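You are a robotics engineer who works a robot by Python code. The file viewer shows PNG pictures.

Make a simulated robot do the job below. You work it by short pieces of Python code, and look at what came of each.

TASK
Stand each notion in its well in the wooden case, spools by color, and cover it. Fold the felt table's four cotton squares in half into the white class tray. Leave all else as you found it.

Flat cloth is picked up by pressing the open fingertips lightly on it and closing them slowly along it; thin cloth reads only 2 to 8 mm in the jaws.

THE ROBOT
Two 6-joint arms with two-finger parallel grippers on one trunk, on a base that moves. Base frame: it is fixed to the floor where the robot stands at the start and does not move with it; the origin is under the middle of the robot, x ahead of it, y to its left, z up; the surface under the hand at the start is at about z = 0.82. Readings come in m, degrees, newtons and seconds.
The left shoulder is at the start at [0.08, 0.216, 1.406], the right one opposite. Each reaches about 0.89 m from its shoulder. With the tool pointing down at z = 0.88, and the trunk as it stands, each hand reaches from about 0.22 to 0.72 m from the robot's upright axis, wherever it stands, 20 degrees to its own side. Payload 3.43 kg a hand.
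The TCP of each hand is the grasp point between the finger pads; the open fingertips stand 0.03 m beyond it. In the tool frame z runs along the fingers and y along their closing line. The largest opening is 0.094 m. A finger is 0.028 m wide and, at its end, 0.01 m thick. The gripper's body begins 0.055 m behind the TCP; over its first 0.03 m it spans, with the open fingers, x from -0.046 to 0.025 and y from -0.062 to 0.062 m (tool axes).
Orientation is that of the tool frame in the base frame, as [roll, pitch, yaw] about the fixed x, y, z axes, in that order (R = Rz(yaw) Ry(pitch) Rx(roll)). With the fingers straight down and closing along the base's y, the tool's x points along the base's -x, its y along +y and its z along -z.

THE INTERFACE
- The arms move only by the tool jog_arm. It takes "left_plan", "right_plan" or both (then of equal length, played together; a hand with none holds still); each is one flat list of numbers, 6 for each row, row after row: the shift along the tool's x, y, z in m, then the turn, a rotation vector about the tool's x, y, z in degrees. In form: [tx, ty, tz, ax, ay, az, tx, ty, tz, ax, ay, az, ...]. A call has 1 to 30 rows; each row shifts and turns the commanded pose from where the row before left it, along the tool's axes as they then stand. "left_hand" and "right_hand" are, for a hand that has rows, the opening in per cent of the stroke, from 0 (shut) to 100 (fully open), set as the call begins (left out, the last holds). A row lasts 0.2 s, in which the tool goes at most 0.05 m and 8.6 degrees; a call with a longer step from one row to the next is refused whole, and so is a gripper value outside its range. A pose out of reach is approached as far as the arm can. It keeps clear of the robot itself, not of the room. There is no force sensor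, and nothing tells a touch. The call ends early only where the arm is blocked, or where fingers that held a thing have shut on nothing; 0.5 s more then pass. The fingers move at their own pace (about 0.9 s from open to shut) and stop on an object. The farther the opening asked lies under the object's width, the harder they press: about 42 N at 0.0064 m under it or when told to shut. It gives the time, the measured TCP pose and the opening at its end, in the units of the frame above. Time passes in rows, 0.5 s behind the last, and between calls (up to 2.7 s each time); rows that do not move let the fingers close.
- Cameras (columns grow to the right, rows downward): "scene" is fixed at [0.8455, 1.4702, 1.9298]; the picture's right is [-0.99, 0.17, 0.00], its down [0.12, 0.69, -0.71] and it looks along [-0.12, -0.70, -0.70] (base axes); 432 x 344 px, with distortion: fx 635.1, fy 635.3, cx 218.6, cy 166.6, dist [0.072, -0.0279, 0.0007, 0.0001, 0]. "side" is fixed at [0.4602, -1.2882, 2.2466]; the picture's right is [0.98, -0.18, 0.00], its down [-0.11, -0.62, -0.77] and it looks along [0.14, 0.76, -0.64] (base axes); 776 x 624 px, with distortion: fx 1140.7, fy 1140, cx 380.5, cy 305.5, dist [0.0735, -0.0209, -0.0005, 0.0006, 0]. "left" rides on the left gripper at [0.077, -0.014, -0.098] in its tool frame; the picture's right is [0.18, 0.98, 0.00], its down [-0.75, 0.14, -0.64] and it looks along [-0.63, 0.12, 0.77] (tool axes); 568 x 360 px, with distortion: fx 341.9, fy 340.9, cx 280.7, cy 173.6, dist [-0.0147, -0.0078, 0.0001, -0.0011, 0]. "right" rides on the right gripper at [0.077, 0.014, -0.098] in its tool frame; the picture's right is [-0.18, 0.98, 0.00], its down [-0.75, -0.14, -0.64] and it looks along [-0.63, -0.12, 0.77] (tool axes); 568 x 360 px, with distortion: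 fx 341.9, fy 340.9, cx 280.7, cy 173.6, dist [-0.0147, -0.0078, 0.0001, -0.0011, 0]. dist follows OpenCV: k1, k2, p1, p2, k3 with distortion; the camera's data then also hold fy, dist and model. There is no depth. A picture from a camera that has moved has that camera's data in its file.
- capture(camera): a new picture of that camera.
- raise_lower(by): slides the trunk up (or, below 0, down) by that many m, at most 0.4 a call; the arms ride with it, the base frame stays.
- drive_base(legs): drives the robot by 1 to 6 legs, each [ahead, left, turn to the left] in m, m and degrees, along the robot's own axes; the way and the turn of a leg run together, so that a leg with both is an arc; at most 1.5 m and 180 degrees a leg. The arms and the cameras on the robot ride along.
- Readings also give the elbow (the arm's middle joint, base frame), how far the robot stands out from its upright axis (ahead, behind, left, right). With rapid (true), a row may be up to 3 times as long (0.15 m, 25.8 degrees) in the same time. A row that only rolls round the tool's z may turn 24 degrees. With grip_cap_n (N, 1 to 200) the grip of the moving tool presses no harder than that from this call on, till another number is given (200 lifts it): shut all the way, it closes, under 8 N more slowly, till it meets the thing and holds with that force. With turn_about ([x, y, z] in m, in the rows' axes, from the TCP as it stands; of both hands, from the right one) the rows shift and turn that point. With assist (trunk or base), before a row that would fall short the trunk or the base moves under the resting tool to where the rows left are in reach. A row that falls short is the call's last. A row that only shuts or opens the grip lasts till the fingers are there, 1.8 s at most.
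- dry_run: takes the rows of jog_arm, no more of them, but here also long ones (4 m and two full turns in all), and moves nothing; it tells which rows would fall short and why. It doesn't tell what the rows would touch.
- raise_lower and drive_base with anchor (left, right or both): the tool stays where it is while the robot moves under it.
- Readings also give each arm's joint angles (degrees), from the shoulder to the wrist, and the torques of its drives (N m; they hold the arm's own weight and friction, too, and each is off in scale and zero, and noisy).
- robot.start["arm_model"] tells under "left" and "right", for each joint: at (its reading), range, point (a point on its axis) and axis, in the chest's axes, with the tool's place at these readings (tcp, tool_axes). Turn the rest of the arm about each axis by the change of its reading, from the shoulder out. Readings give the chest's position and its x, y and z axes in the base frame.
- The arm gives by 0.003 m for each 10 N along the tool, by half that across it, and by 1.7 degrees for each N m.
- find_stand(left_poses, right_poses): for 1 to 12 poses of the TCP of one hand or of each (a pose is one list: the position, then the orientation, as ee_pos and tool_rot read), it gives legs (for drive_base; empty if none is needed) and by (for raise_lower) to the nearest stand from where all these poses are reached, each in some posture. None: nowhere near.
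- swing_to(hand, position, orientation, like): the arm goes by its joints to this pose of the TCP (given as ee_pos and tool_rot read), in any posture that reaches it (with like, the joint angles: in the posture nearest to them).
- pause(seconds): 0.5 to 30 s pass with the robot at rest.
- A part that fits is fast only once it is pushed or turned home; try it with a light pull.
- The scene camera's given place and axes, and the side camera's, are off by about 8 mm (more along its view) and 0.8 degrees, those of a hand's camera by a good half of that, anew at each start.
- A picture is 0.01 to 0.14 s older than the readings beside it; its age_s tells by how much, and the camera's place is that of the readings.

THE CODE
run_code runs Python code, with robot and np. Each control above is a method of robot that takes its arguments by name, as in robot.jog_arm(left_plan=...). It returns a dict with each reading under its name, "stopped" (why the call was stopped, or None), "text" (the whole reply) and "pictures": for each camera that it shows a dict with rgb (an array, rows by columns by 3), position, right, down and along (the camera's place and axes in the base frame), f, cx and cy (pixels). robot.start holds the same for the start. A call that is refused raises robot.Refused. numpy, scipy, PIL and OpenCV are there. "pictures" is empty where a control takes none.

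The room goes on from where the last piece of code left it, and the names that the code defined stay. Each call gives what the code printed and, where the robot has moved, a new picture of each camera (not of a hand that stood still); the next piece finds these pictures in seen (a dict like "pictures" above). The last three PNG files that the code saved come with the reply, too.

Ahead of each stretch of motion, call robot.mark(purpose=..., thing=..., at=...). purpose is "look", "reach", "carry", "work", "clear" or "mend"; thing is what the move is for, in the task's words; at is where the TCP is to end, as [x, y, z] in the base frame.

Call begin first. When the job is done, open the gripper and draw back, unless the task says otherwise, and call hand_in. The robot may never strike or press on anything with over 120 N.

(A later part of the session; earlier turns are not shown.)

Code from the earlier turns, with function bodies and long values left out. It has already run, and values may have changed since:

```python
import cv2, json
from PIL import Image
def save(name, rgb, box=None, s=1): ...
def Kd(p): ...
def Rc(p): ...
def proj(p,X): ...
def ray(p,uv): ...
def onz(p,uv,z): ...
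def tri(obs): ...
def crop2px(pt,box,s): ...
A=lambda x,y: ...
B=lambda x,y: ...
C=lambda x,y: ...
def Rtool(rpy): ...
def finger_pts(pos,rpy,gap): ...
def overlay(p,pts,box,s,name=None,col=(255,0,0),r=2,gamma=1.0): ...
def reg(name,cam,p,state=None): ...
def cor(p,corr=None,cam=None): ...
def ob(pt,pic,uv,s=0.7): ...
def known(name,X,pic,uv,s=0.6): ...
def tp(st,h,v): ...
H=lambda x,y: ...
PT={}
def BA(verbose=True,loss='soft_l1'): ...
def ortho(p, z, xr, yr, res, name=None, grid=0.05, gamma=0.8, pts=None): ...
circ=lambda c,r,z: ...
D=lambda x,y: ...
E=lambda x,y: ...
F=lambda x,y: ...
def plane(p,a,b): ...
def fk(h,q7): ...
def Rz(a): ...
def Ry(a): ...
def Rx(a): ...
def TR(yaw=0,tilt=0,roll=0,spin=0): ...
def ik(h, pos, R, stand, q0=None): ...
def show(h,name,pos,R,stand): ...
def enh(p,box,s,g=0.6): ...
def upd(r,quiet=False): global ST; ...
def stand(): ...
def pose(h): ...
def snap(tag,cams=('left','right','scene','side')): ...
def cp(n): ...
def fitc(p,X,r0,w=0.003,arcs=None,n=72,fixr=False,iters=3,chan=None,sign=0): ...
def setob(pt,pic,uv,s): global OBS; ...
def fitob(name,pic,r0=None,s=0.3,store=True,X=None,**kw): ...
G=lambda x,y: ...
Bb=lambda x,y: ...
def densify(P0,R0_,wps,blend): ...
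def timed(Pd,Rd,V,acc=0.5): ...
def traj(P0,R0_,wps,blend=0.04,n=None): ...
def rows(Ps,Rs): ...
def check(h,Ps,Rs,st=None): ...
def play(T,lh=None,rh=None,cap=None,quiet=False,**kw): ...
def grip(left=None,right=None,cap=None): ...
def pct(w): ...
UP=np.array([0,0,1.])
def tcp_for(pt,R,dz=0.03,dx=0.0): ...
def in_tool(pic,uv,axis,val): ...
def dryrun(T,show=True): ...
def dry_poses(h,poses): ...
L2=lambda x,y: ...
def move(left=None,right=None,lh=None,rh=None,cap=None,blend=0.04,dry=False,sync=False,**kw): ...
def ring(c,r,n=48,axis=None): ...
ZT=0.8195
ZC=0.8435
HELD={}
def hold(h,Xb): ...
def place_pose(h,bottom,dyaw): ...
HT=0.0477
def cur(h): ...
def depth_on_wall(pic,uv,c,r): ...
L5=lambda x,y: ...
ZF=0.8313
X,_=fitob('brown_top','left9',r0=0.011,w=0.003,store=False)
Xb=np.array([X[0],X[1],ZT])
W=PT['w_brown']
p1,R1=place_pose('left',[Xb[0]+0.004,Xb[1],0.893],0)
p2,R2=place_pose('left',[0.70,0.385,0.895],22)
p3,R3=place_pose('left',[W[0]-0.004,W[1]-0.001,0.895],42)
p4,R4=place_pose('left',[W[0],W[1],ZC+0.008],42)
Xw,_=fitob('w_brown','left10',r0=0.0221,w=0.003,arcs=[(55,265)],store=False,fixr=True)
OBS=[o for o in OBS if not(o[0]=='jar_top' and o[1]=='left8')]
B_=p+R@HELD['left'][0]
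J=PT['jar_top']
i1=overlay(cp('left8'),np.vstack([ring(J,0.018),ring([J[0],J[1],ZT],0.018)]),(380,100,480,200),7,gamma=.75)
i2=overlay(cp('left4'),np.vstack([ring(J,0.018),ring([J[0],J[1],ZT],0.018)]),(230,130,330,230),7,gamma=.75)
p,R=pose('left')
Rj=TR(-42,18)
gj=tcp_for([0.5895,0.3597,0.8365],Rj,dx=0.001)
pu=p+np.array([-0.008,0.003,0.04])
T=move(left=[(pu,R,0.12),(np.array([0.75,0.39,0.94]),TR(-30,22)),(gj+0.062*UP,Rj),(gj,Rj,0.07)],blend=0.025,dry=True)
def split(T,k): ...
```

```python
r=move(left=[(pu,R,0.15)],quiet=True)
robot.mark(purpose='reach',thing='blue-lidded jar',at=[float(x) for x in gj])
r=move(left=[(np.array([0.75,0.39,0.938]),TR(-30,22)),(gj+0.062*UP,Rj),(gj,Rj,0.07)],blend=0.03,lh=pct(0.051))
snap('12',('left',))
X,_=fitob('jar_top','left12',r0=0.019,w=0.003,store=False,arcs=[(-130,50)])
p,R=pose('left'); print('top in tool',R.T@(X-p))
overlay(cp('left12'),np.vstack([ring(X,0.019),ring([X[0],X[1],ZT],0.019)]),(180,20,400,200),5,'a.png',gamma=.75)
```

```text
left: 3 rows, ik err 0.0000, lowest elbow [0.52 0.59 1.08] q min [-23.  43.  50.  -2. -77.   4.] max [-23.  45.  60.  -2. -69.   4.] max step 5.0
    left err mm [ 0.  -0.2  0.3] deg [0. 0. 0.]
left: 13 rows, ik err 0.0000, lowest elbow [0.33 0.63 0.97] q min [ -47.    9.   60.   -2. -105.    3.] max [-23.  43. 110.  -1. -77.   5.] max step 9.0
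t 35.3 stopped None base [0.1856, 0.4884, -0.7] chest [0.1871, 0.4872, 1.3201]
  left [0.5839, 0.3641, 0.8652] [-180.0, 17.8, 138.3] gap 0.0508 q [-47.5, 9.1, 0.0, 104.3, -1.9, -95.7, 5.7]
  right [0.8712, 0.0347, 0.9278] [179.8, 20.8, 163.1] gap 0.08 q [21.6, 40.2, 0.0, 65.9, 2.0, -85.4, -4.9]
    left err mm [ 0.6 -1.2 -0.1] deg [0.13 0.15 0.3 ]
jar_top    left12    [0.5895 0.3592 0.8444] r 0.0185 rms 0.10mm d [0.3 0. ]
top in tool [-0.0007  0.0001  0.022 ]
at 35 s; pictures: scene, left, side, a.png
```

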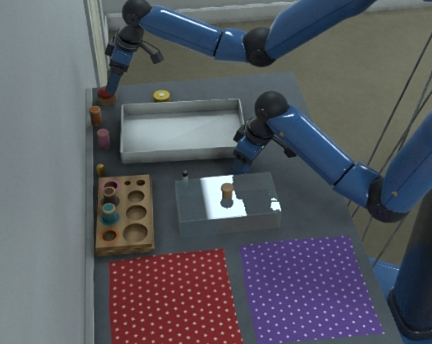

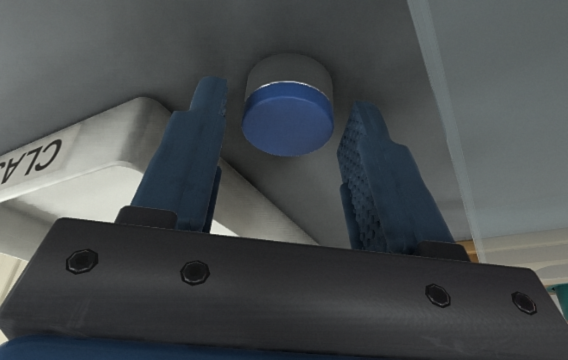

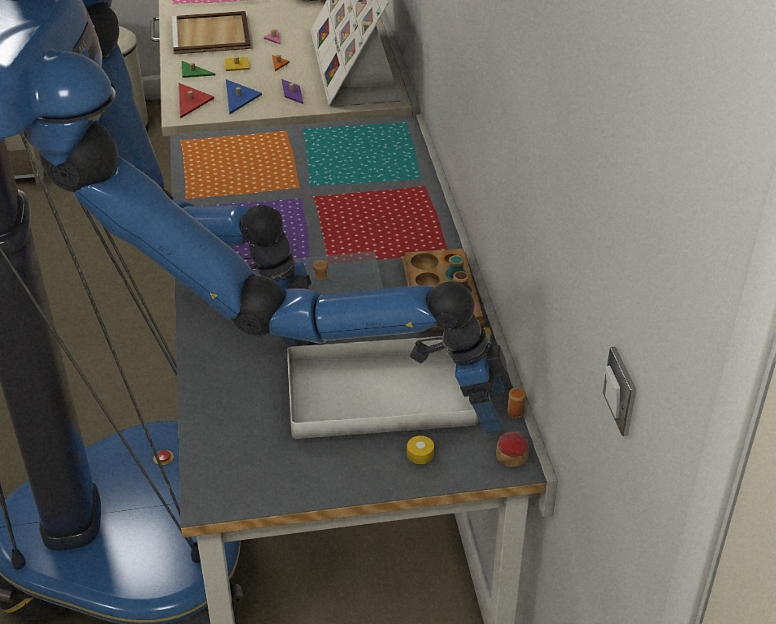

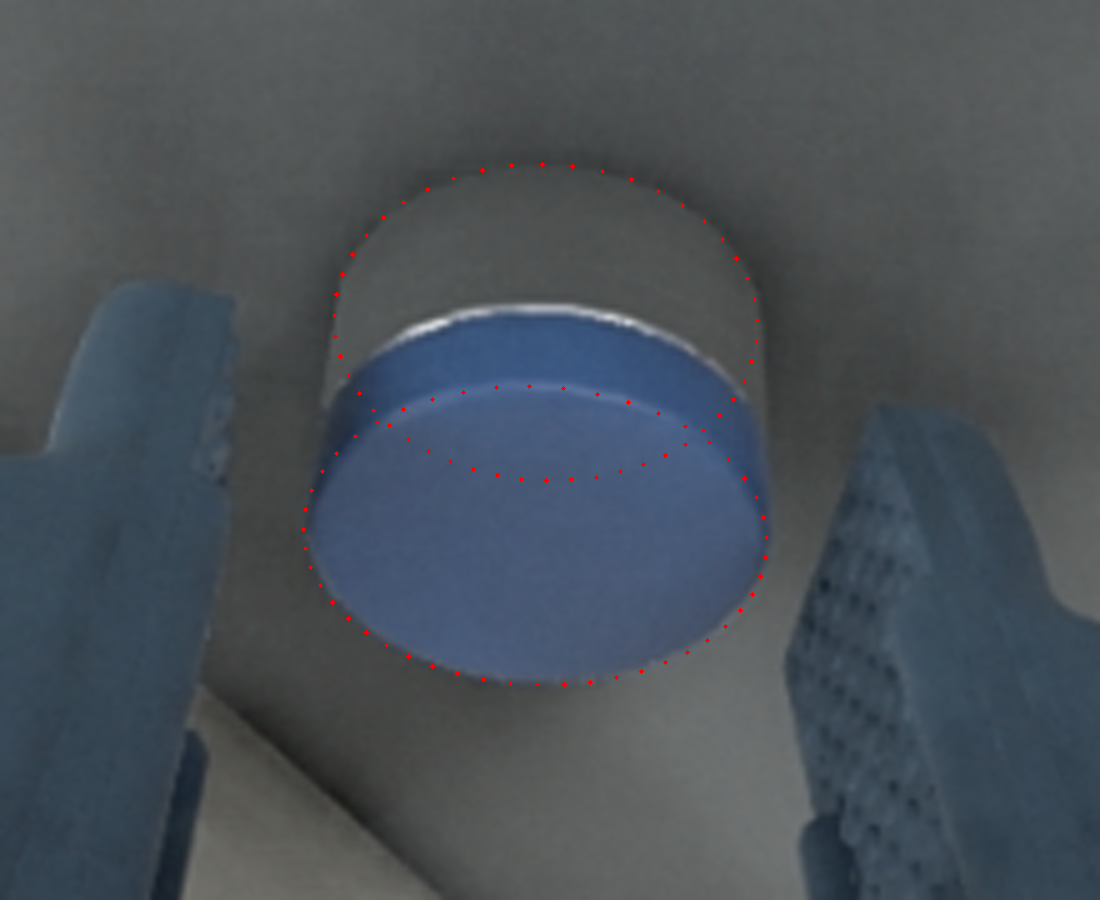

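```python
r=grip(left=0,cap=15)
snap('13',('left',))
X,_=fitob('jar_top','left13',r0=0.0186,w=0.002,store=False,arcs=[(-100,20),(100,180)],fixr=True)
Xb=np.array([X[0],X[1],ZT]); hold('left',Xb); HJ=X[2]-ZT
W=PT['w_small']
p1,R1=place_pose('left',[Xb[0]+0.003,Xb[1],0.888],0)
p2,R2=place_pose('left',[0.73,0.385,0.89],10)
p3,R3=place_pose('left',[W[0]-0.003,W[1]-0.001,0.886],18)
p4,R4=place_pose('left',[W[0],W[1],ZC+0.009],18)
robot.mark(purpose='carry',thing='blue-lidded jar',at=[float(x) for x in place_pose('left',[W[0],W[1],ZF],18)[0]])
r=move(left=[(p1,R1,0.15),(p2,R2),(p3,R3),(p4,R4,0.07)],blend=0.025)
snap('14',('left',))
p,R=pose('left'); B_=p+R@HELD['left'][0]; print('bottom',B_,'axis',R@HELD['left'][2])
Xw,_=fitob('w_small','left14',r0=0.020,w=0.003,arcs=[(90,220)],store=False,fixr=True)
fitob('w_mid','left14',r0=0.024,w=0.003,store=False,arcs=[(0,180)]);fitob('w_thim','left14',r0=0.0103,w=0.002,store=False);fitob('w_tube','left14',r0=0.0073,w=0.002,store=False)
Xt,_=fitob('top','left14',X=B_+HJ*UP,r0=0.0186,w=0.0015,store=False,arcs=[(-80,40),(120,200)],fixr=True)
overlay(cp('left14'),np.vstack([ring(B_,0.019),ring(Xt,0.019),ring(Xw,0.020)]),(180,0,400,180),6,'a.png',gamma=.75)
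```

```text
t 37.1 stopped None base [0.1856, 0.4884, -0.7] chest [0.1871, 0.4872, 1.3201]
  left [0.5835, 0.3646, 0.8648] [-180.0, 17.8, 138.3] gap 0.0368 q [-47.5, 9.0, 0.0, 104.4, -1.9, -95.6, 5.7]
  right [0.8712, 0.0347, 0.9278] [179.8, 20.8, 163.1] gap 0.08 q [21.6, 40.2, 0.0, 65.9, 2.0, -85.4, -4.9]
    left err mm [-0.4  0.5 -0.4] deg [0. 0. 0.]
jar_top    left13    [0.5892 0.3589 0.8444] r 0.0186 rms 0.32mm d [ 0.1 -0.3]
left: 12 rows, ik err 0.0000, lowest elbow [0.33 0.63 0.97] q min [ -47.    9.   61.   -2. -107.    2.] max [-26.  40. 110.  -1. -84.   6.] max step 8.0
t 39.9 stopped None base [0.1856, 0.4884, -0.7] chest [0.1874, 0.4872, 1.3201]
  left [0.8469, 0.4207, 0.8983] [-179.7, 18.2, 156.1] gap 0.0366 q [-25.7, 39.9, 0.0, 61.7, -0.4, -83.4, 2.1]
  right [0.8713, 0.0347, 0.9277] [179.8, 20.8, 163.1] gap 0.08 q [21.6, 40.2, 0.0, 65.9, 2.0, -85.4, -4.9]
    left err mm [ 0.2 -0.8  0.5] deg [-0.42 -0.25 -0.29]
bottom [0.8542 0.4167 0.8531] axis [-0.0044  0.0074  1.    ]
w_small    left14    [0.8531 0.4176 0.8433] r 0.0200 rms 0.09mm d [-0.8 -0.2]
w_mid      left14    [0.8563 0.4694 0.8433] r 0.0239 rms 0.08mm d [-0.7 -0.3]
w_thim     left14    [0.8385 0.3736 0.8433] r 0.0107 rms 0.03mm d [-0.6 -0.2]
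w_tube     left14    [0.8704 0.3699 0.8433] r 0.0080 rms 0.16mm d [-0.6  0.1]
top        left14    [0.8548 0.417  0.878 ] r 0.0186 rms 0.17mm d [0.6 0.3]
at 40 s; pictures: scene, left, side, a.png
```

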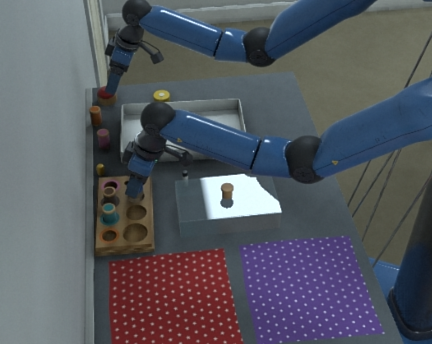

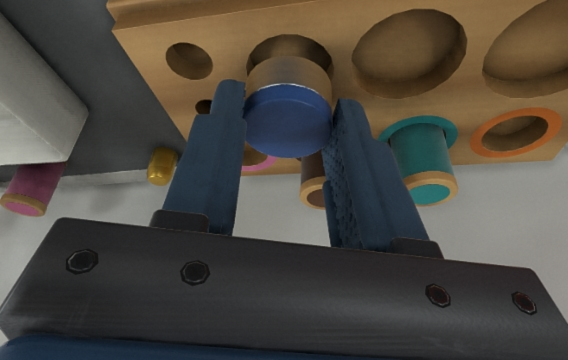

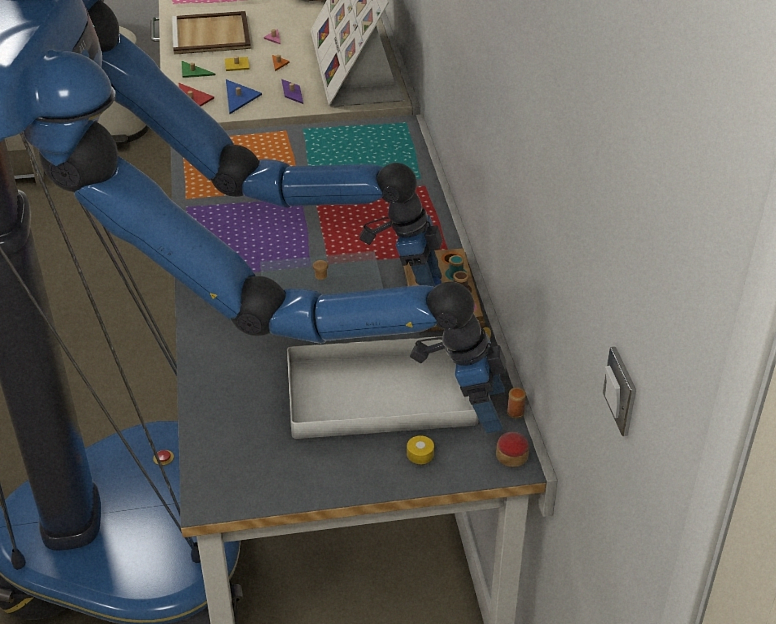

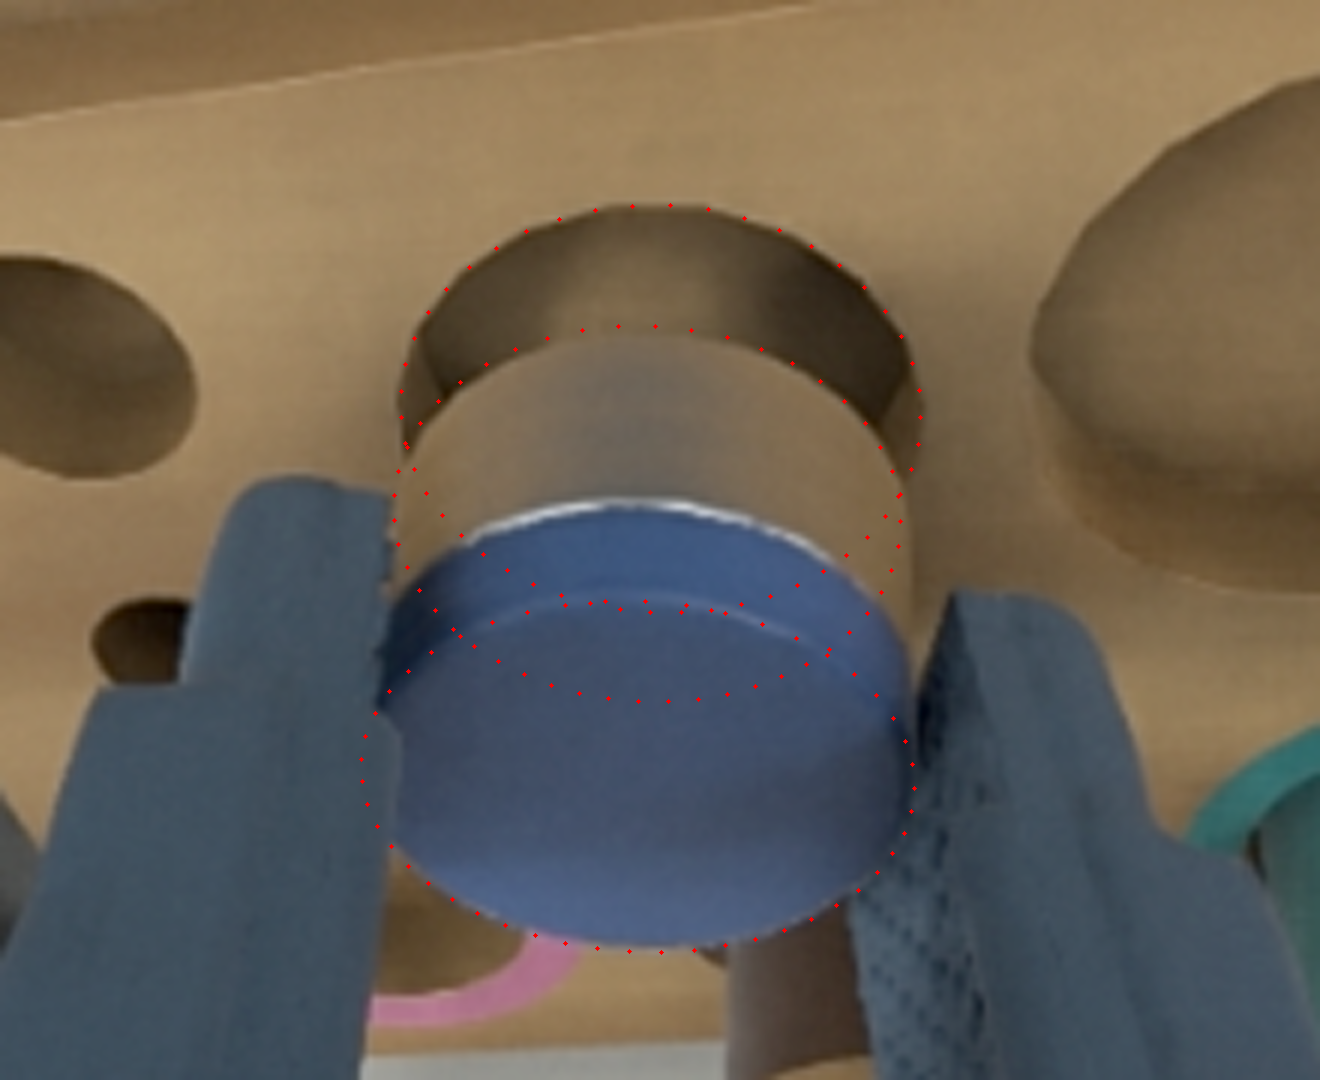

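```python
Xs,_=fitob('bottom','left14',X=B_+0.0005*UP,r0=0.019,w=0.0012,arcs=[(100,215)],store=False,fixr=True)
def seat(h,d,zb,zend,v=0.025):
    p,R=pose(h); d=np.array([d[0],d[1],0.])
    return move(**{h:[(p+d+(ZC+0.004-zb)*UP,R,0.02),(p+d+(zend-zb)*UP,R,v)]},blend=0.001)
d=Xw[:2]-0.5*(Xs[:2]+B_[:2]); print(d)
r=seat('left',d,B_[2],0.8335)
snap('15',('left',))
p,R=pose('left'); B_=p+R@HELD['left'][0]; print('bottom',B_)
Xt,_=fitob('top','left15',X=B_+HJ*UP,r0=0.0186,w=0.0015,store=False,arcs=[(-80,40),(120,200)],fixr=True)
fitob('w_mid','left15',r0=0.024,w=0.003,store=False,arcs=[(0,180)]);
```

```text
bottom     left14    [0.8545 0.417  0.8536] r 0.0190 rms 0.04mm d [0.2 0.4]
[-0.0013  0.0007]
left: 5 rows, ik err 0.0000, lowest elbow [0.5  0.59 1.06] q min [-26.  39.  59.  -0. -83.   2.] max [-26.  40.  62.  -0. -80.   2.] max step 1.0
t 41.1 stopped None base [0.1856, 0.4884, -0.7] chest [0.1872, 0.4872, 1.3201]
  left [0.8462, 0.4213, 0.8791] [-179.7, 18.3, 156.1] gap 0.0366 q [-25.7, 39.4, 0.0, 59.1, -0.4, -80.2, 2.1]
  right [0.8713, 0.0347, 0.9277] [179.8, 20.8, 163.1] gap 0.08 q [21.6, 40.2, 0.0, 65.9, 2.0, -85.4, -4.9]
    left err mm [ 0.6 -0.1  0.4] deg [-0.04 -0.09 -0.  ]
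bottom [0.8536 0.4172 0.8339]
top        left15    [0.854  0.4178 0.8588] r 0.0186 rms 0.11mm d [0.4 0.6]
w_mid      left15    [0.8561 0.4696 0.8433] r 0.0238 rms 0.09mm d [-0.9 -0. ]
at 41 s; pictures: scene, left, side
```

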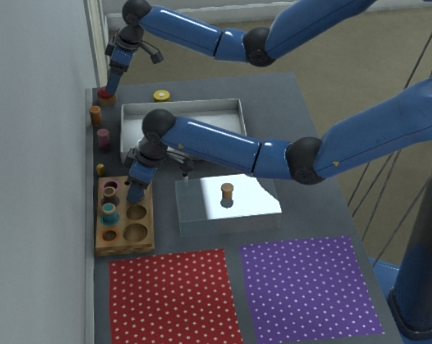

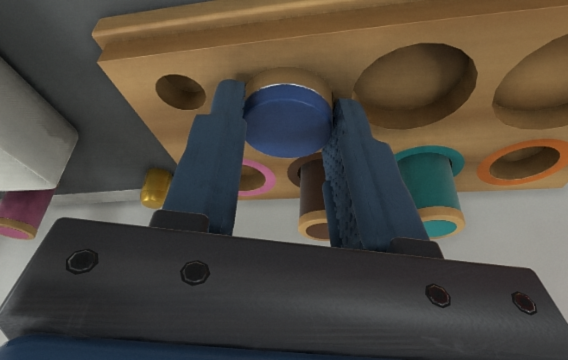

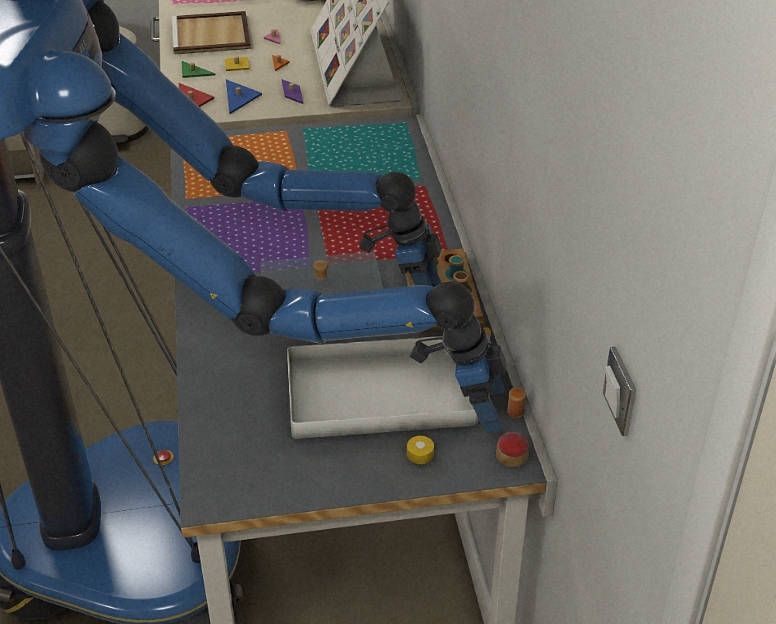

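```python
p,R=pose('left')
robot.mark(purpose='clear',thing='blue-lidded jar',at=[float(x) for x in p+0.03*UP])
r=grip(left=pct(0.044))
r=move(left=[(p+np.array([-0.004,0.001,0.028]),R,0.15)],quiet=True)
TB=PT['tube_top']; print(TB)
Ru=TR(-15,20); gu=tcp_for([TB[0],TB[1],0.853],Ru)
robot.mark(purpose='reach',thing='needle tube',at=[float(x) for x in gu])
r=move(left=[(np.array([0.81,0.405,0.925]),TR(-21,19)),(gu+0.044*UP,Ru),(gu+0.025*UP,Ru,0.07)],blend=0.02,lh=pct(0.023))
snap('16',('left',))
X,_=fitob('tube_top','left16',r0=0.006,w=0.003,store=False,arcs=[(-110,80)])
p,R=pose('left'); print('top in tool',R.T@(X-p))
overlay(cp('left16'),np.vstack([ring(X,0.006,24),ring([X[0],X[1],ZT],0.0065,24)]),(200,0,380,160),6,'a.png',gamma=.75)
```

```text
t 41.8 stopped None base [0.1856, 0.4884, -0.7] chest [0.1871, 0.4872, 1.3201]
  left [0.8457, 0.4212, 0.8792] [-179.7, 18.3, 156.1] gap 0.0437 q [-25.7, 39.3, 0.0, 59.2, -0.4, -80.3, 2.1]
  right [0.8712, 0.0347, 0.9278] [179.8, 20.8, 163.1] gap 0.08 q [21.6, 40.2, 0.0, 65.9, 2.0, -85.4, -4.9]
    left err mm [-0.5 -0.1  0.1] deg [0. 0. 0.]
left: 2 rows, ik err 0.0000, lowest elbow [0.5  0.59 1.06] q min [-26.  39.  59.  -0. -85.   2.] max [-26.  39.  65.  -0. -80.   2.] max step 3.0
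    left err mm [-0.1  0.4  0.5] deg [0. 0. 0.]
[0.7313 0.3777 0.8667]
left: 6 rows, ik err 0.0000, lowest elbow [0.41 0.59 1.01] q min [-38.  25.  65.  -8. -97.   2.] max [-26.  39.  90.  -0. -86.  21.] max step 8.0
t 44.2 stopped None base [0.1857, 0.4885, -0.6] chest [0.1872, 0.4873, 1.3201]
  left [0.7221, 0.3805, 0.9057] [180.0, 19.8, 165.1] gap 0.0255 q [-37.8, 24.8, 0.0, 88.6, -7.7, -95.0, 21.4]
  right [0.8713, 0.0347, 0.9279] [179.8, 20.8, 163.1] gap 0.08 q [21.6, 40.2, 0.0, 65.9, 2.0, -85.4, -4.9]
    left err mm [ 0.7  0.1 -0.5] deg [0.05 0.19 0.1 ]
tube_top   left16    [0.7329 0.3772 0.8667] r 0.0062 rms 0.10mm d [ 1.6 -0.5]
top in tool [ 0.0026 -0.0004  0.0405]
at 44 s; pictures: scene, left, side, a.png
```

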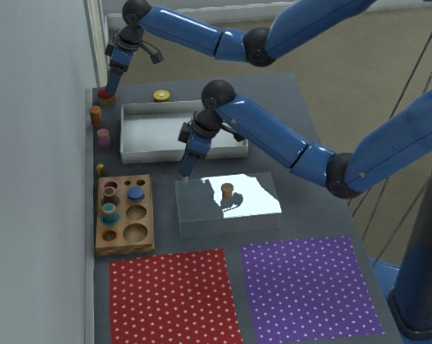

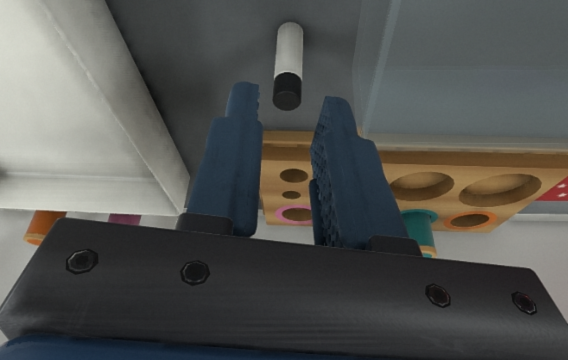

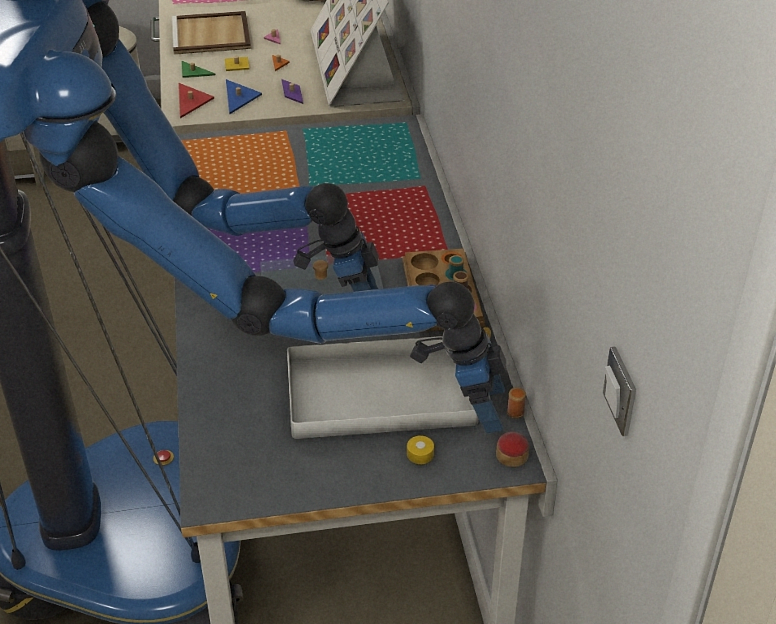

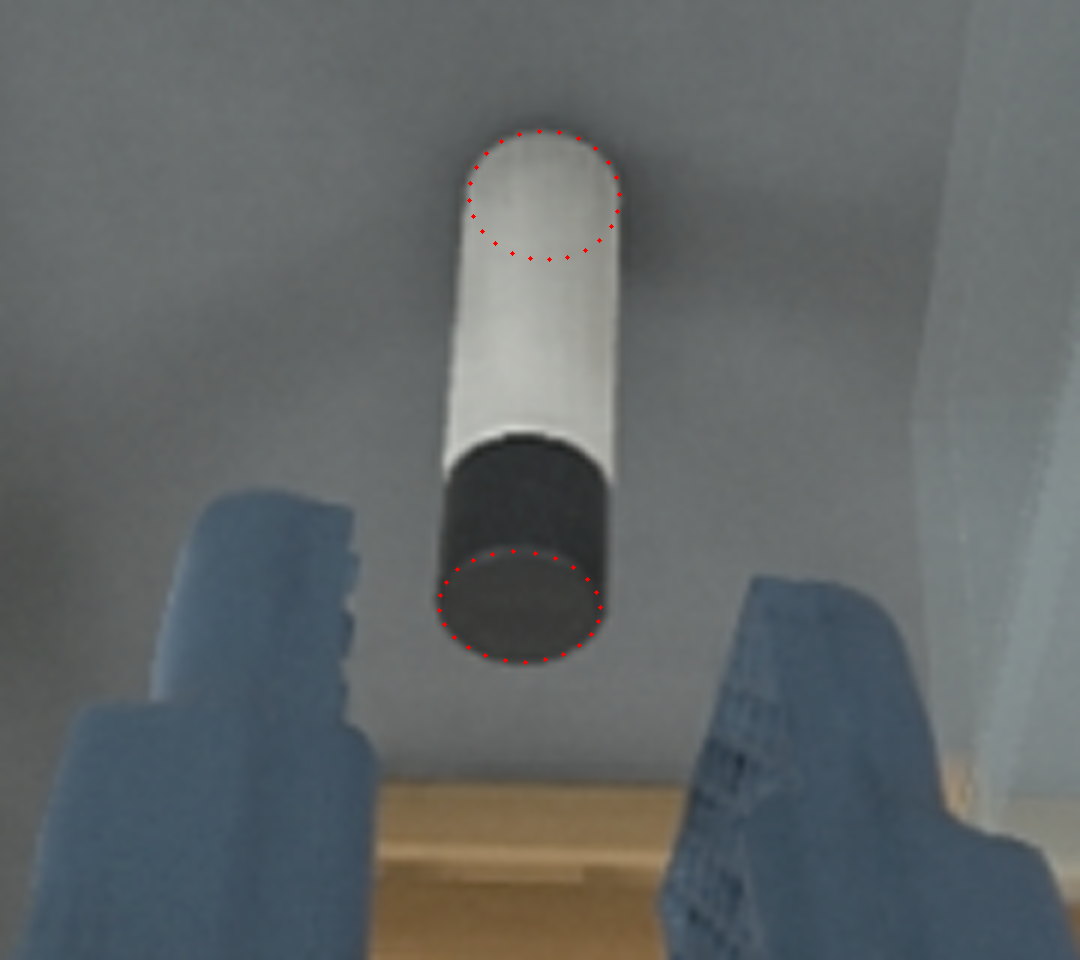

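```python
gu=tcp_for([X[0],X[1],0.850],Ru)
r=move(left=[(gu,Ru,0.06)])
r=grip(left=0,cap=12)
snap('17',('left',))
X,_=fitob('top','left17',X=X,r0=0.0062,w=0.002,store=False,arcs=[(-70,40),(120,210)],fixr=True)
Xs,_=fitob('bottom','left17',X=[X[0],X[1],ZT+0.0003],r0=0.0065,w=0.002,arcs=[(90,240)],store=False,fixr=True)
overlay(cp('left17'),np.vstack([ring(X,0.0062,24),ring(Xs,0.0065,24)]),(200,20,380,180),6,'a.png',gamma=.75)
```

```text
left: 3 rows, ik err 0.0001, lowest elbow [0.41 0.59 1.  ] q min [-38.  24.  85.  -8. -95.  21.] max [-38.  25.  89.  -8. -90.  22.] max step 2.0
t 45.3 stopped None base [0.1856, 0.4884, -0.7] chest [0.1871, 0.4872, 1.3201]
  left [0.7231, 0.3797, 0.8782] [179.8, 19.7, 165.0] gap 0.0225 q [-37.9, 24.0, 0.0, 84.9, -7.8, -90.6, 21.9]
  right [0.8712, 0.0346, 0.9278] [179.8, 20.8, 163.1] gap 0.08 q [21.6, 40.2, 0.0, 65.9, 2.0, -85.4, -4.9]
    left err mm [ 0.1 -0.2  0. ] deg [0.26 0.24 0.07]
t 46.4 stopped None base [0.1856, 0.4884, -0.6] chest [0.1868, 0.4873, 1.3202]
  left [0.7229, 0.3794, 0.8789] [179.8, 20.1, 165.0] gap 0.0124 q [-38.0, 23.8, 0.0, 85.1, -8.0, -90.4, 22.0]
  right [0.871, 0.0347, 0.9281] [179.8, 20.8, 163.1] gap 0.08 q [21.6, 40.2, 0.0, 65.9, 2.0, -85.4, -4.9]
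    left err mm [-0.2 -0.3  0.7] deg [-0.1  -0.39  0.  ]
top        left17    [0.7344 0.378  0.8667] r 0.0062 rms 0.48mm d [1.5 0.8]
bottom     left17    [0.7321 0.3771 0.8198] r 0.0065 rms 0.07mm d [-2.3 -1. ]
at 46 s; pictures: scene, left, side, a.png
```

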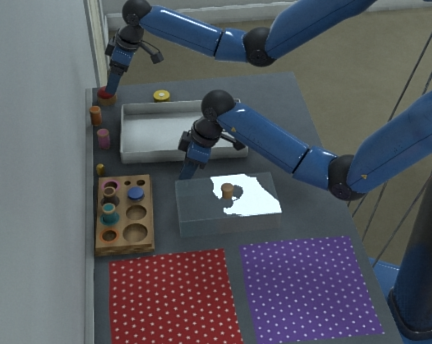

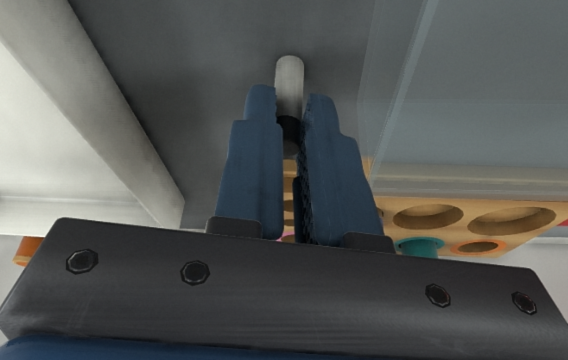

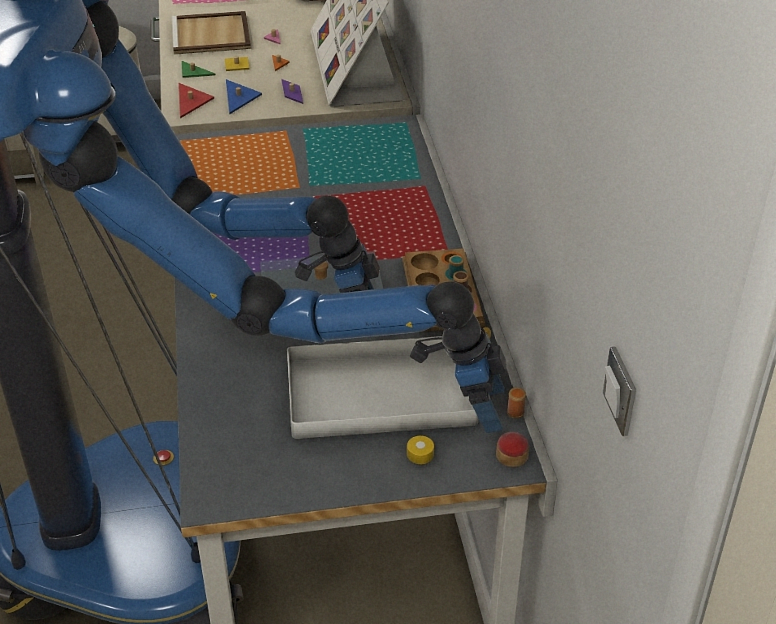

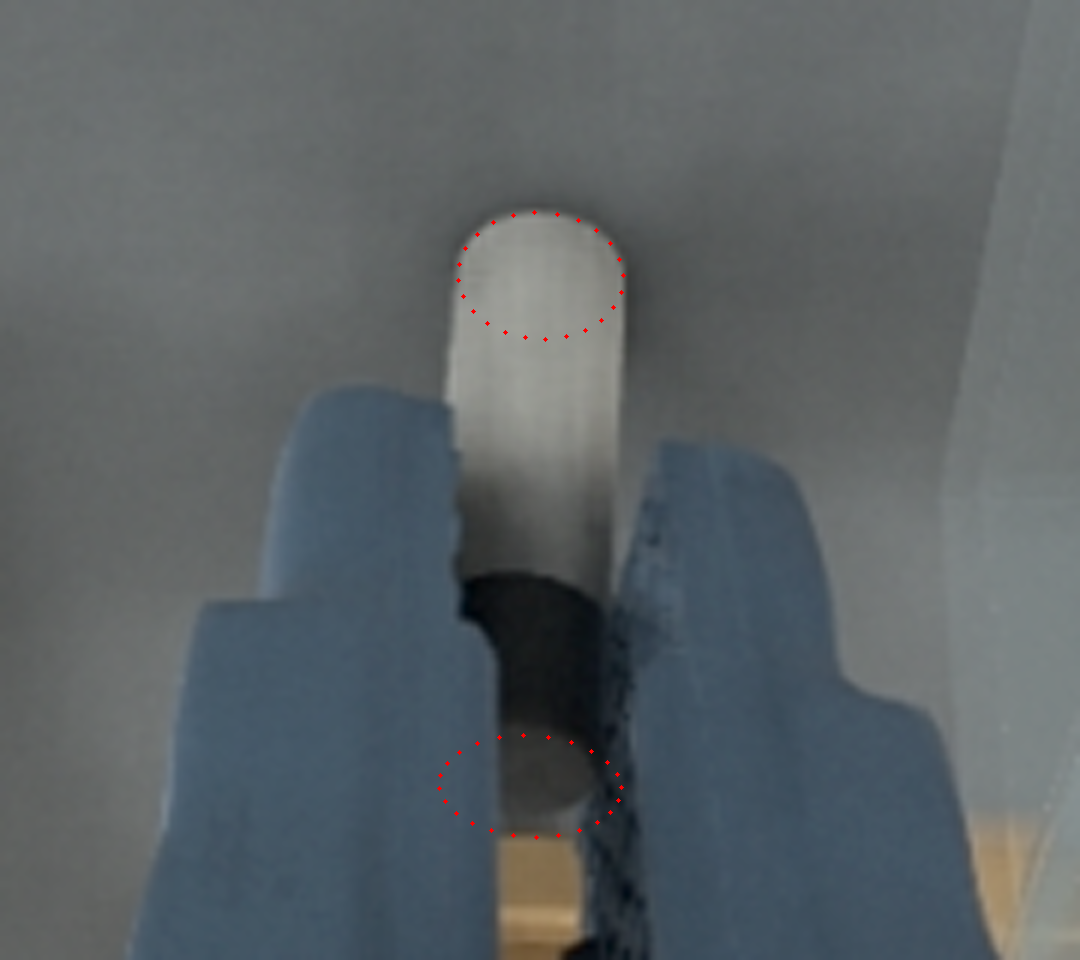

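```python
snap('17',('scene','side'))
cs=[PT['cov1'],PT['cov2'],PT['cov3'],PT['cov4'],PT['knob_top']]
i1=overlay(cp('scene5'),cs,(165,160,295,245),7,gamma=.75); i2=overlay(cp('scene17'),cs,(165,160,295,245),7,gamma=.75)
Image.fromarray(np.vstack([i1,i2])).save('a.png')
def seg(a,b,n=25): return np.linspace(np.array(a,float),np.array(b,float),n)
def covlines(c):
    c=[np.array(x) for x in c]; lo=[np.array([x[0],x[1],ZT]) for x in c]
    return np.vstack([seg(c[i],c[(i+1)%4]) for i in range(4)]+[seg(lo[i],lo[(i+1)%4]) for i in range(4)]+[seg(c[i],lo[i],8) for i in range(4)])
cl=covlines(cs[:4])
i1=overlay(cp('left16'),cl,(280,0,568,220),3.2,gamma=.75); i2=overlay(cp('left17'),cl,(280,0,568,220),3.2,gamma=.75)
Image.fromarray(np.vstack([i1,i2])).save('b.png')
```

```text
Traceback (most recent call last):
  File "code35", line 11, in <module>
    i1=overlay(cp('left16'),cl,(280,0,568,220),3.2,gamma=.75); i2=overlay(cp('left17'),cl,(280,0,568,220),3.2,gamma=.75)
  File "code3", line 16, in overlay
    cv2.circle(im,(int(round((u-box[0]+0.5)*s-0.5)),int(round((v-box[1]+0.5)*s-0.5))),r,col,-1)
    ~~~~~~~~~~^^^^^^^^^^^^^^^^^^^^^^^^^^^^^^^^^^^^^^^^^^^^^^^^^^^^^^^^^^^^^^^^^^^^^^^^^^^^^^^^^
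cv2.error: OpenCV(4.12.0) :-1: error: (-5:Bad argument) in function 'circle'
> Overload resolution failed:
>  - Can't parse 'center'. Sequence item with index 0 has a wrong type
>  - Can't parse 'center'. Sequence item with index 0 has a wrong type
at 46 s; pictures: a.png
```

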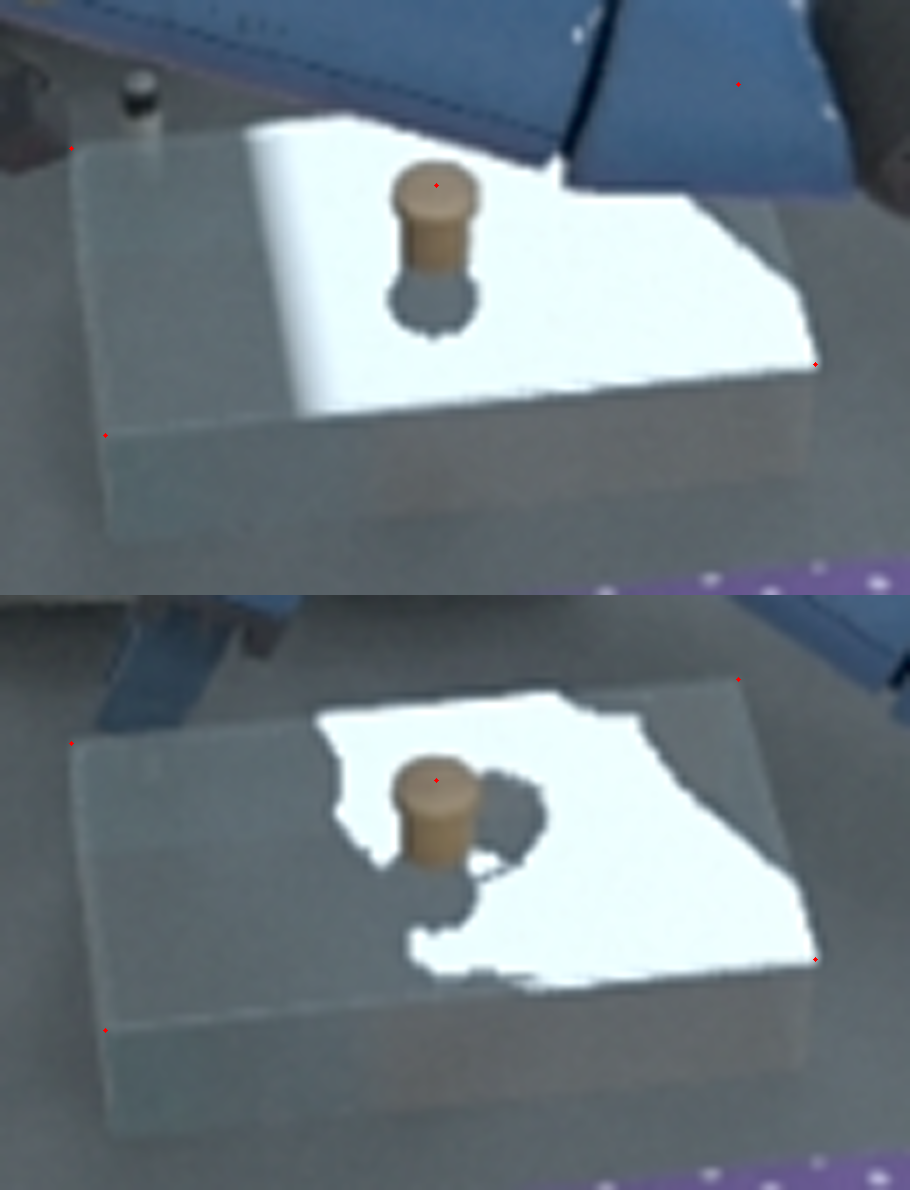

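```python
def overlay(p,pts,box,s,name=None,col=(255,0,0),r=2,gamma=1.0):
    im=p['rgb'][box[1]:box[3],box[0]:box[2]]
    if gamma!=1: im=(255*(im/255.)**gamma).astype(np.uint8)
    im=cv2.resize(im,None,fx=s,fy=s,interpolation=cv2.INTER_CUBIC).copy()
    if pts is not None and len(pts):
        pts=np.atleast_2d(np.array(pts,float)); c=(pts-p['position'])@Rc(p).T
        pts=pts[(c[:,2]>0.01)&(np.hypot(c[:,0],c[:,1])<1.3*c[:,2])]
        if len(pts):
            for u,v in proj(p,pts):
                cv2.circle(im,(int(round((u-box[0]+0.5)*s-0.5)),int(round((v-box[1]+0.5)*s-0.5))),r,col,-1)
    if name: Image.fromarray(im).save(name)
    return im
Xb=np.array([Xs[0],Xs[1],ZT]); hold('left',Xb)
W=PT['w_tube']
p1,R1=place_pose('left',[Xb[0]+0.002,Xb[1]-0.002,0.872],0)
p3,R3=place_pose('left',[W[0]-0.003,W[1],0.875],-8)
p4,R4=place_pose('left',[W[0],W[1],ZC+0.011],-8)
robot.mark(purpose='carry',thing='needle tube',at=[float(x) for x in place_pose('left',[W[0],W[1],ZF],-8)[0]])
r=move(left=[(p1,R1,0.15),(p3,R3),(p4,R4,0.07)],blend=0.02)
snap('18',('left',))
p,R=pose('left'); B_=p+R@HELD['left'][0]; print('bottom',B_,'axis',R@HELD['left'][2])
Xw,_=fitob('w_tube','left18',r0=0.0075,w=0.0025,arcs=[(50,265)],store=False)
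Xw,_=fitob('w_tube','left18',X=Xw,r0=0.0075,w=0.0015,arcs=[(50,265)],store=False,fixr=True)
fitob('w_pink','left18',r0=0.016,w=0.002,store=False)
Xs,_=fitob('bottom','left18',X=B_+0.0003*UP,r0=0.0065,w=0.0012,arcs=[(90,230)],store=False,fixr=True)
overlay(cp('left18'),np.vstack([ring(Xs,0.0065,24),ring(Xw,0.0075,24)]),(220,0,360,130),8,'a.png',gamma=.75)
```

```text
left: 8 rows, ik err 0.0000, lowest elbow [0.41 0.59 1.  ] q min [-38.  24.  51.  -8. -96.   7.] max [-29.  47.  89.  -3. -78.  22.] max step 10.0
t 48.4 stopped None base [0.1856, 0.4884, -0.7] chest [0.1871, 0.4872, 1.3201]
  left [0.8621, 0.3735, 0.9134] [179.7, 19.8, 156.9] gap 0.0124 q [-29.4, 47.0, 0.0, 50.9, -2.6, -78.2, 6.8]
  right [0.8712, 0.0347, 0.9277] [179.8, 20.8, 163.1] gap 0.08 q [21.6, 40.2, 0.0, 65.9, 2.0, -85.4, -4.9]
    left err mm [-0.1  0.2 -0.5] deg [ 0.2   0.24 -0.07]
bottom [0.8706 0.3701 0.854 ] axis [ 0.0042 -0.0036  1.    ]
w_tube     left18    [0.8713 0.3697 0.8433] r 0.0078 rms 0.01mm d [ 0.3 -0. ]
w_tube     left18    [0.8709 0.3698 0.8433] r 0.0075 rms 0.11mm d [-0.4  0.1]
w_pink     left18    [0.9115 0.3746 0.8433] r 0.0157 rms 0.15mm d [0.2 0.4]
bottom     left18    [0.8706 0.3702 0.8543] r 0.0065 rms 0.04mm d [-0.   0.1]
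at 48 s; pictures: scene, left, side, a.png
```

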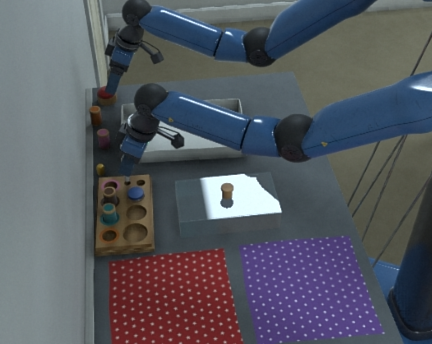

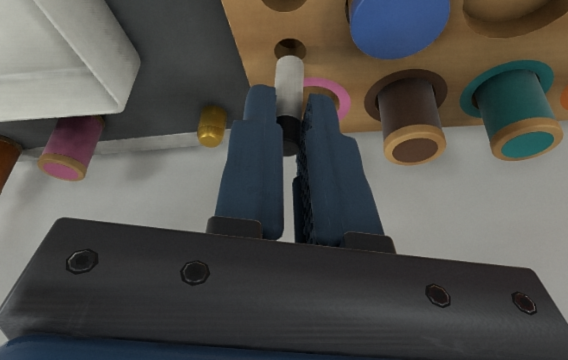

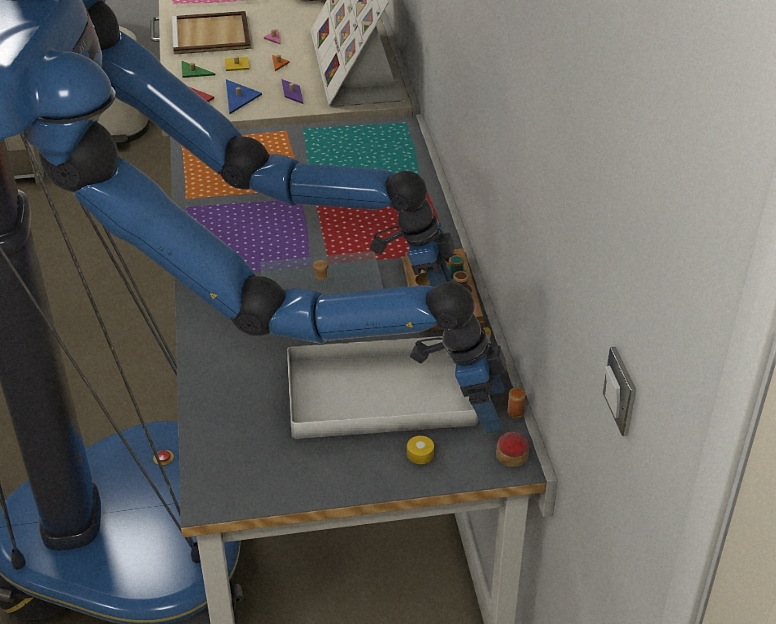

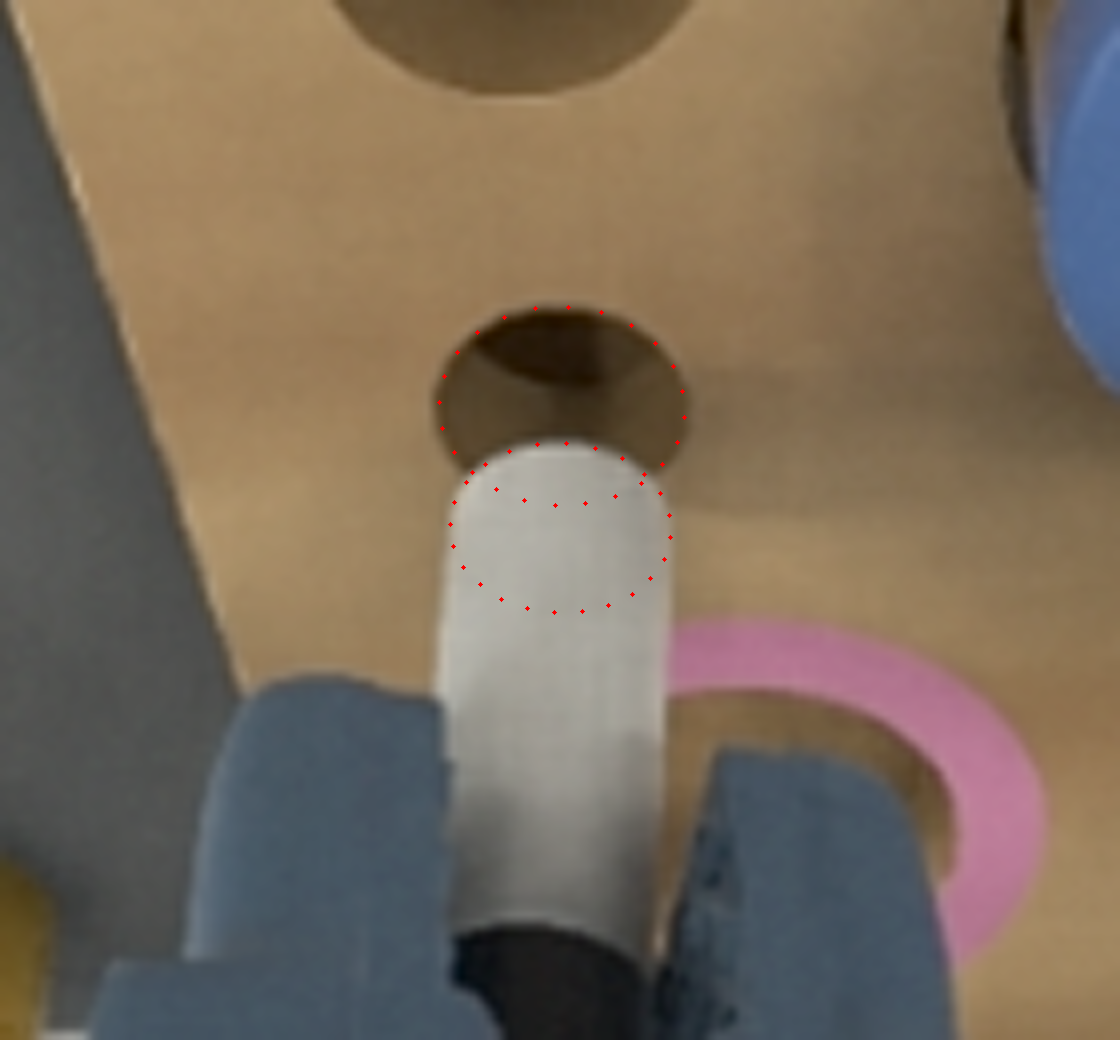

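```python
d=np.array([0.0005,-0.0004])
r=seat('left',d,B_[2],0.8322)
snap('19',('left',))
p,R=pose('left'); B_=p+R@HELD['left'][0]; print('bottom',B_)
i1=overlay(cp('left18'),None,(240,30,340,170),6,gamma=.75); i2=overlay(cp('left19'),ring(PT['w_tube'],0.0075,24),(240,30,340,170),6,gamma=.75)
Image.fromarray(np.hstack([i1,i2])).save('a.png')
```

```text
left: 5 rows, ik err 0.0001, lowest elbow [0.52 0.56 1.1 ] q min [-29.  47.  46.  -3. -78.   7.] max [-29.  47.  51.  -3. -74.   7.] max step 1.0
t 49.7 stopped None base [0.1856, 0.4884, -0.7] chest [0.1872, 0.4872, 1.3201]
  left [0.863, 0.3724, 0.8916] [179.7, 19.8, 157.0] gap 0.0124 q [-29.5, 47.4, 0.0, 46.1, -2.7, -73.9, 7.1]
  right [0.8713, 0.0346, 0.9278] [179.8, 20.8, 163.1] gap 0.08 q [21.6, 40.2, 0.0, 65.9, 2.0, -85.4, -4.9]
    left err mm [ 0.4 -0.7 -0. ] deg [ 0.  -0.   0.1]
bottom [0.8716 0.369  0.8322]
at 50 s; pictures: scene, left, side, a.png
```

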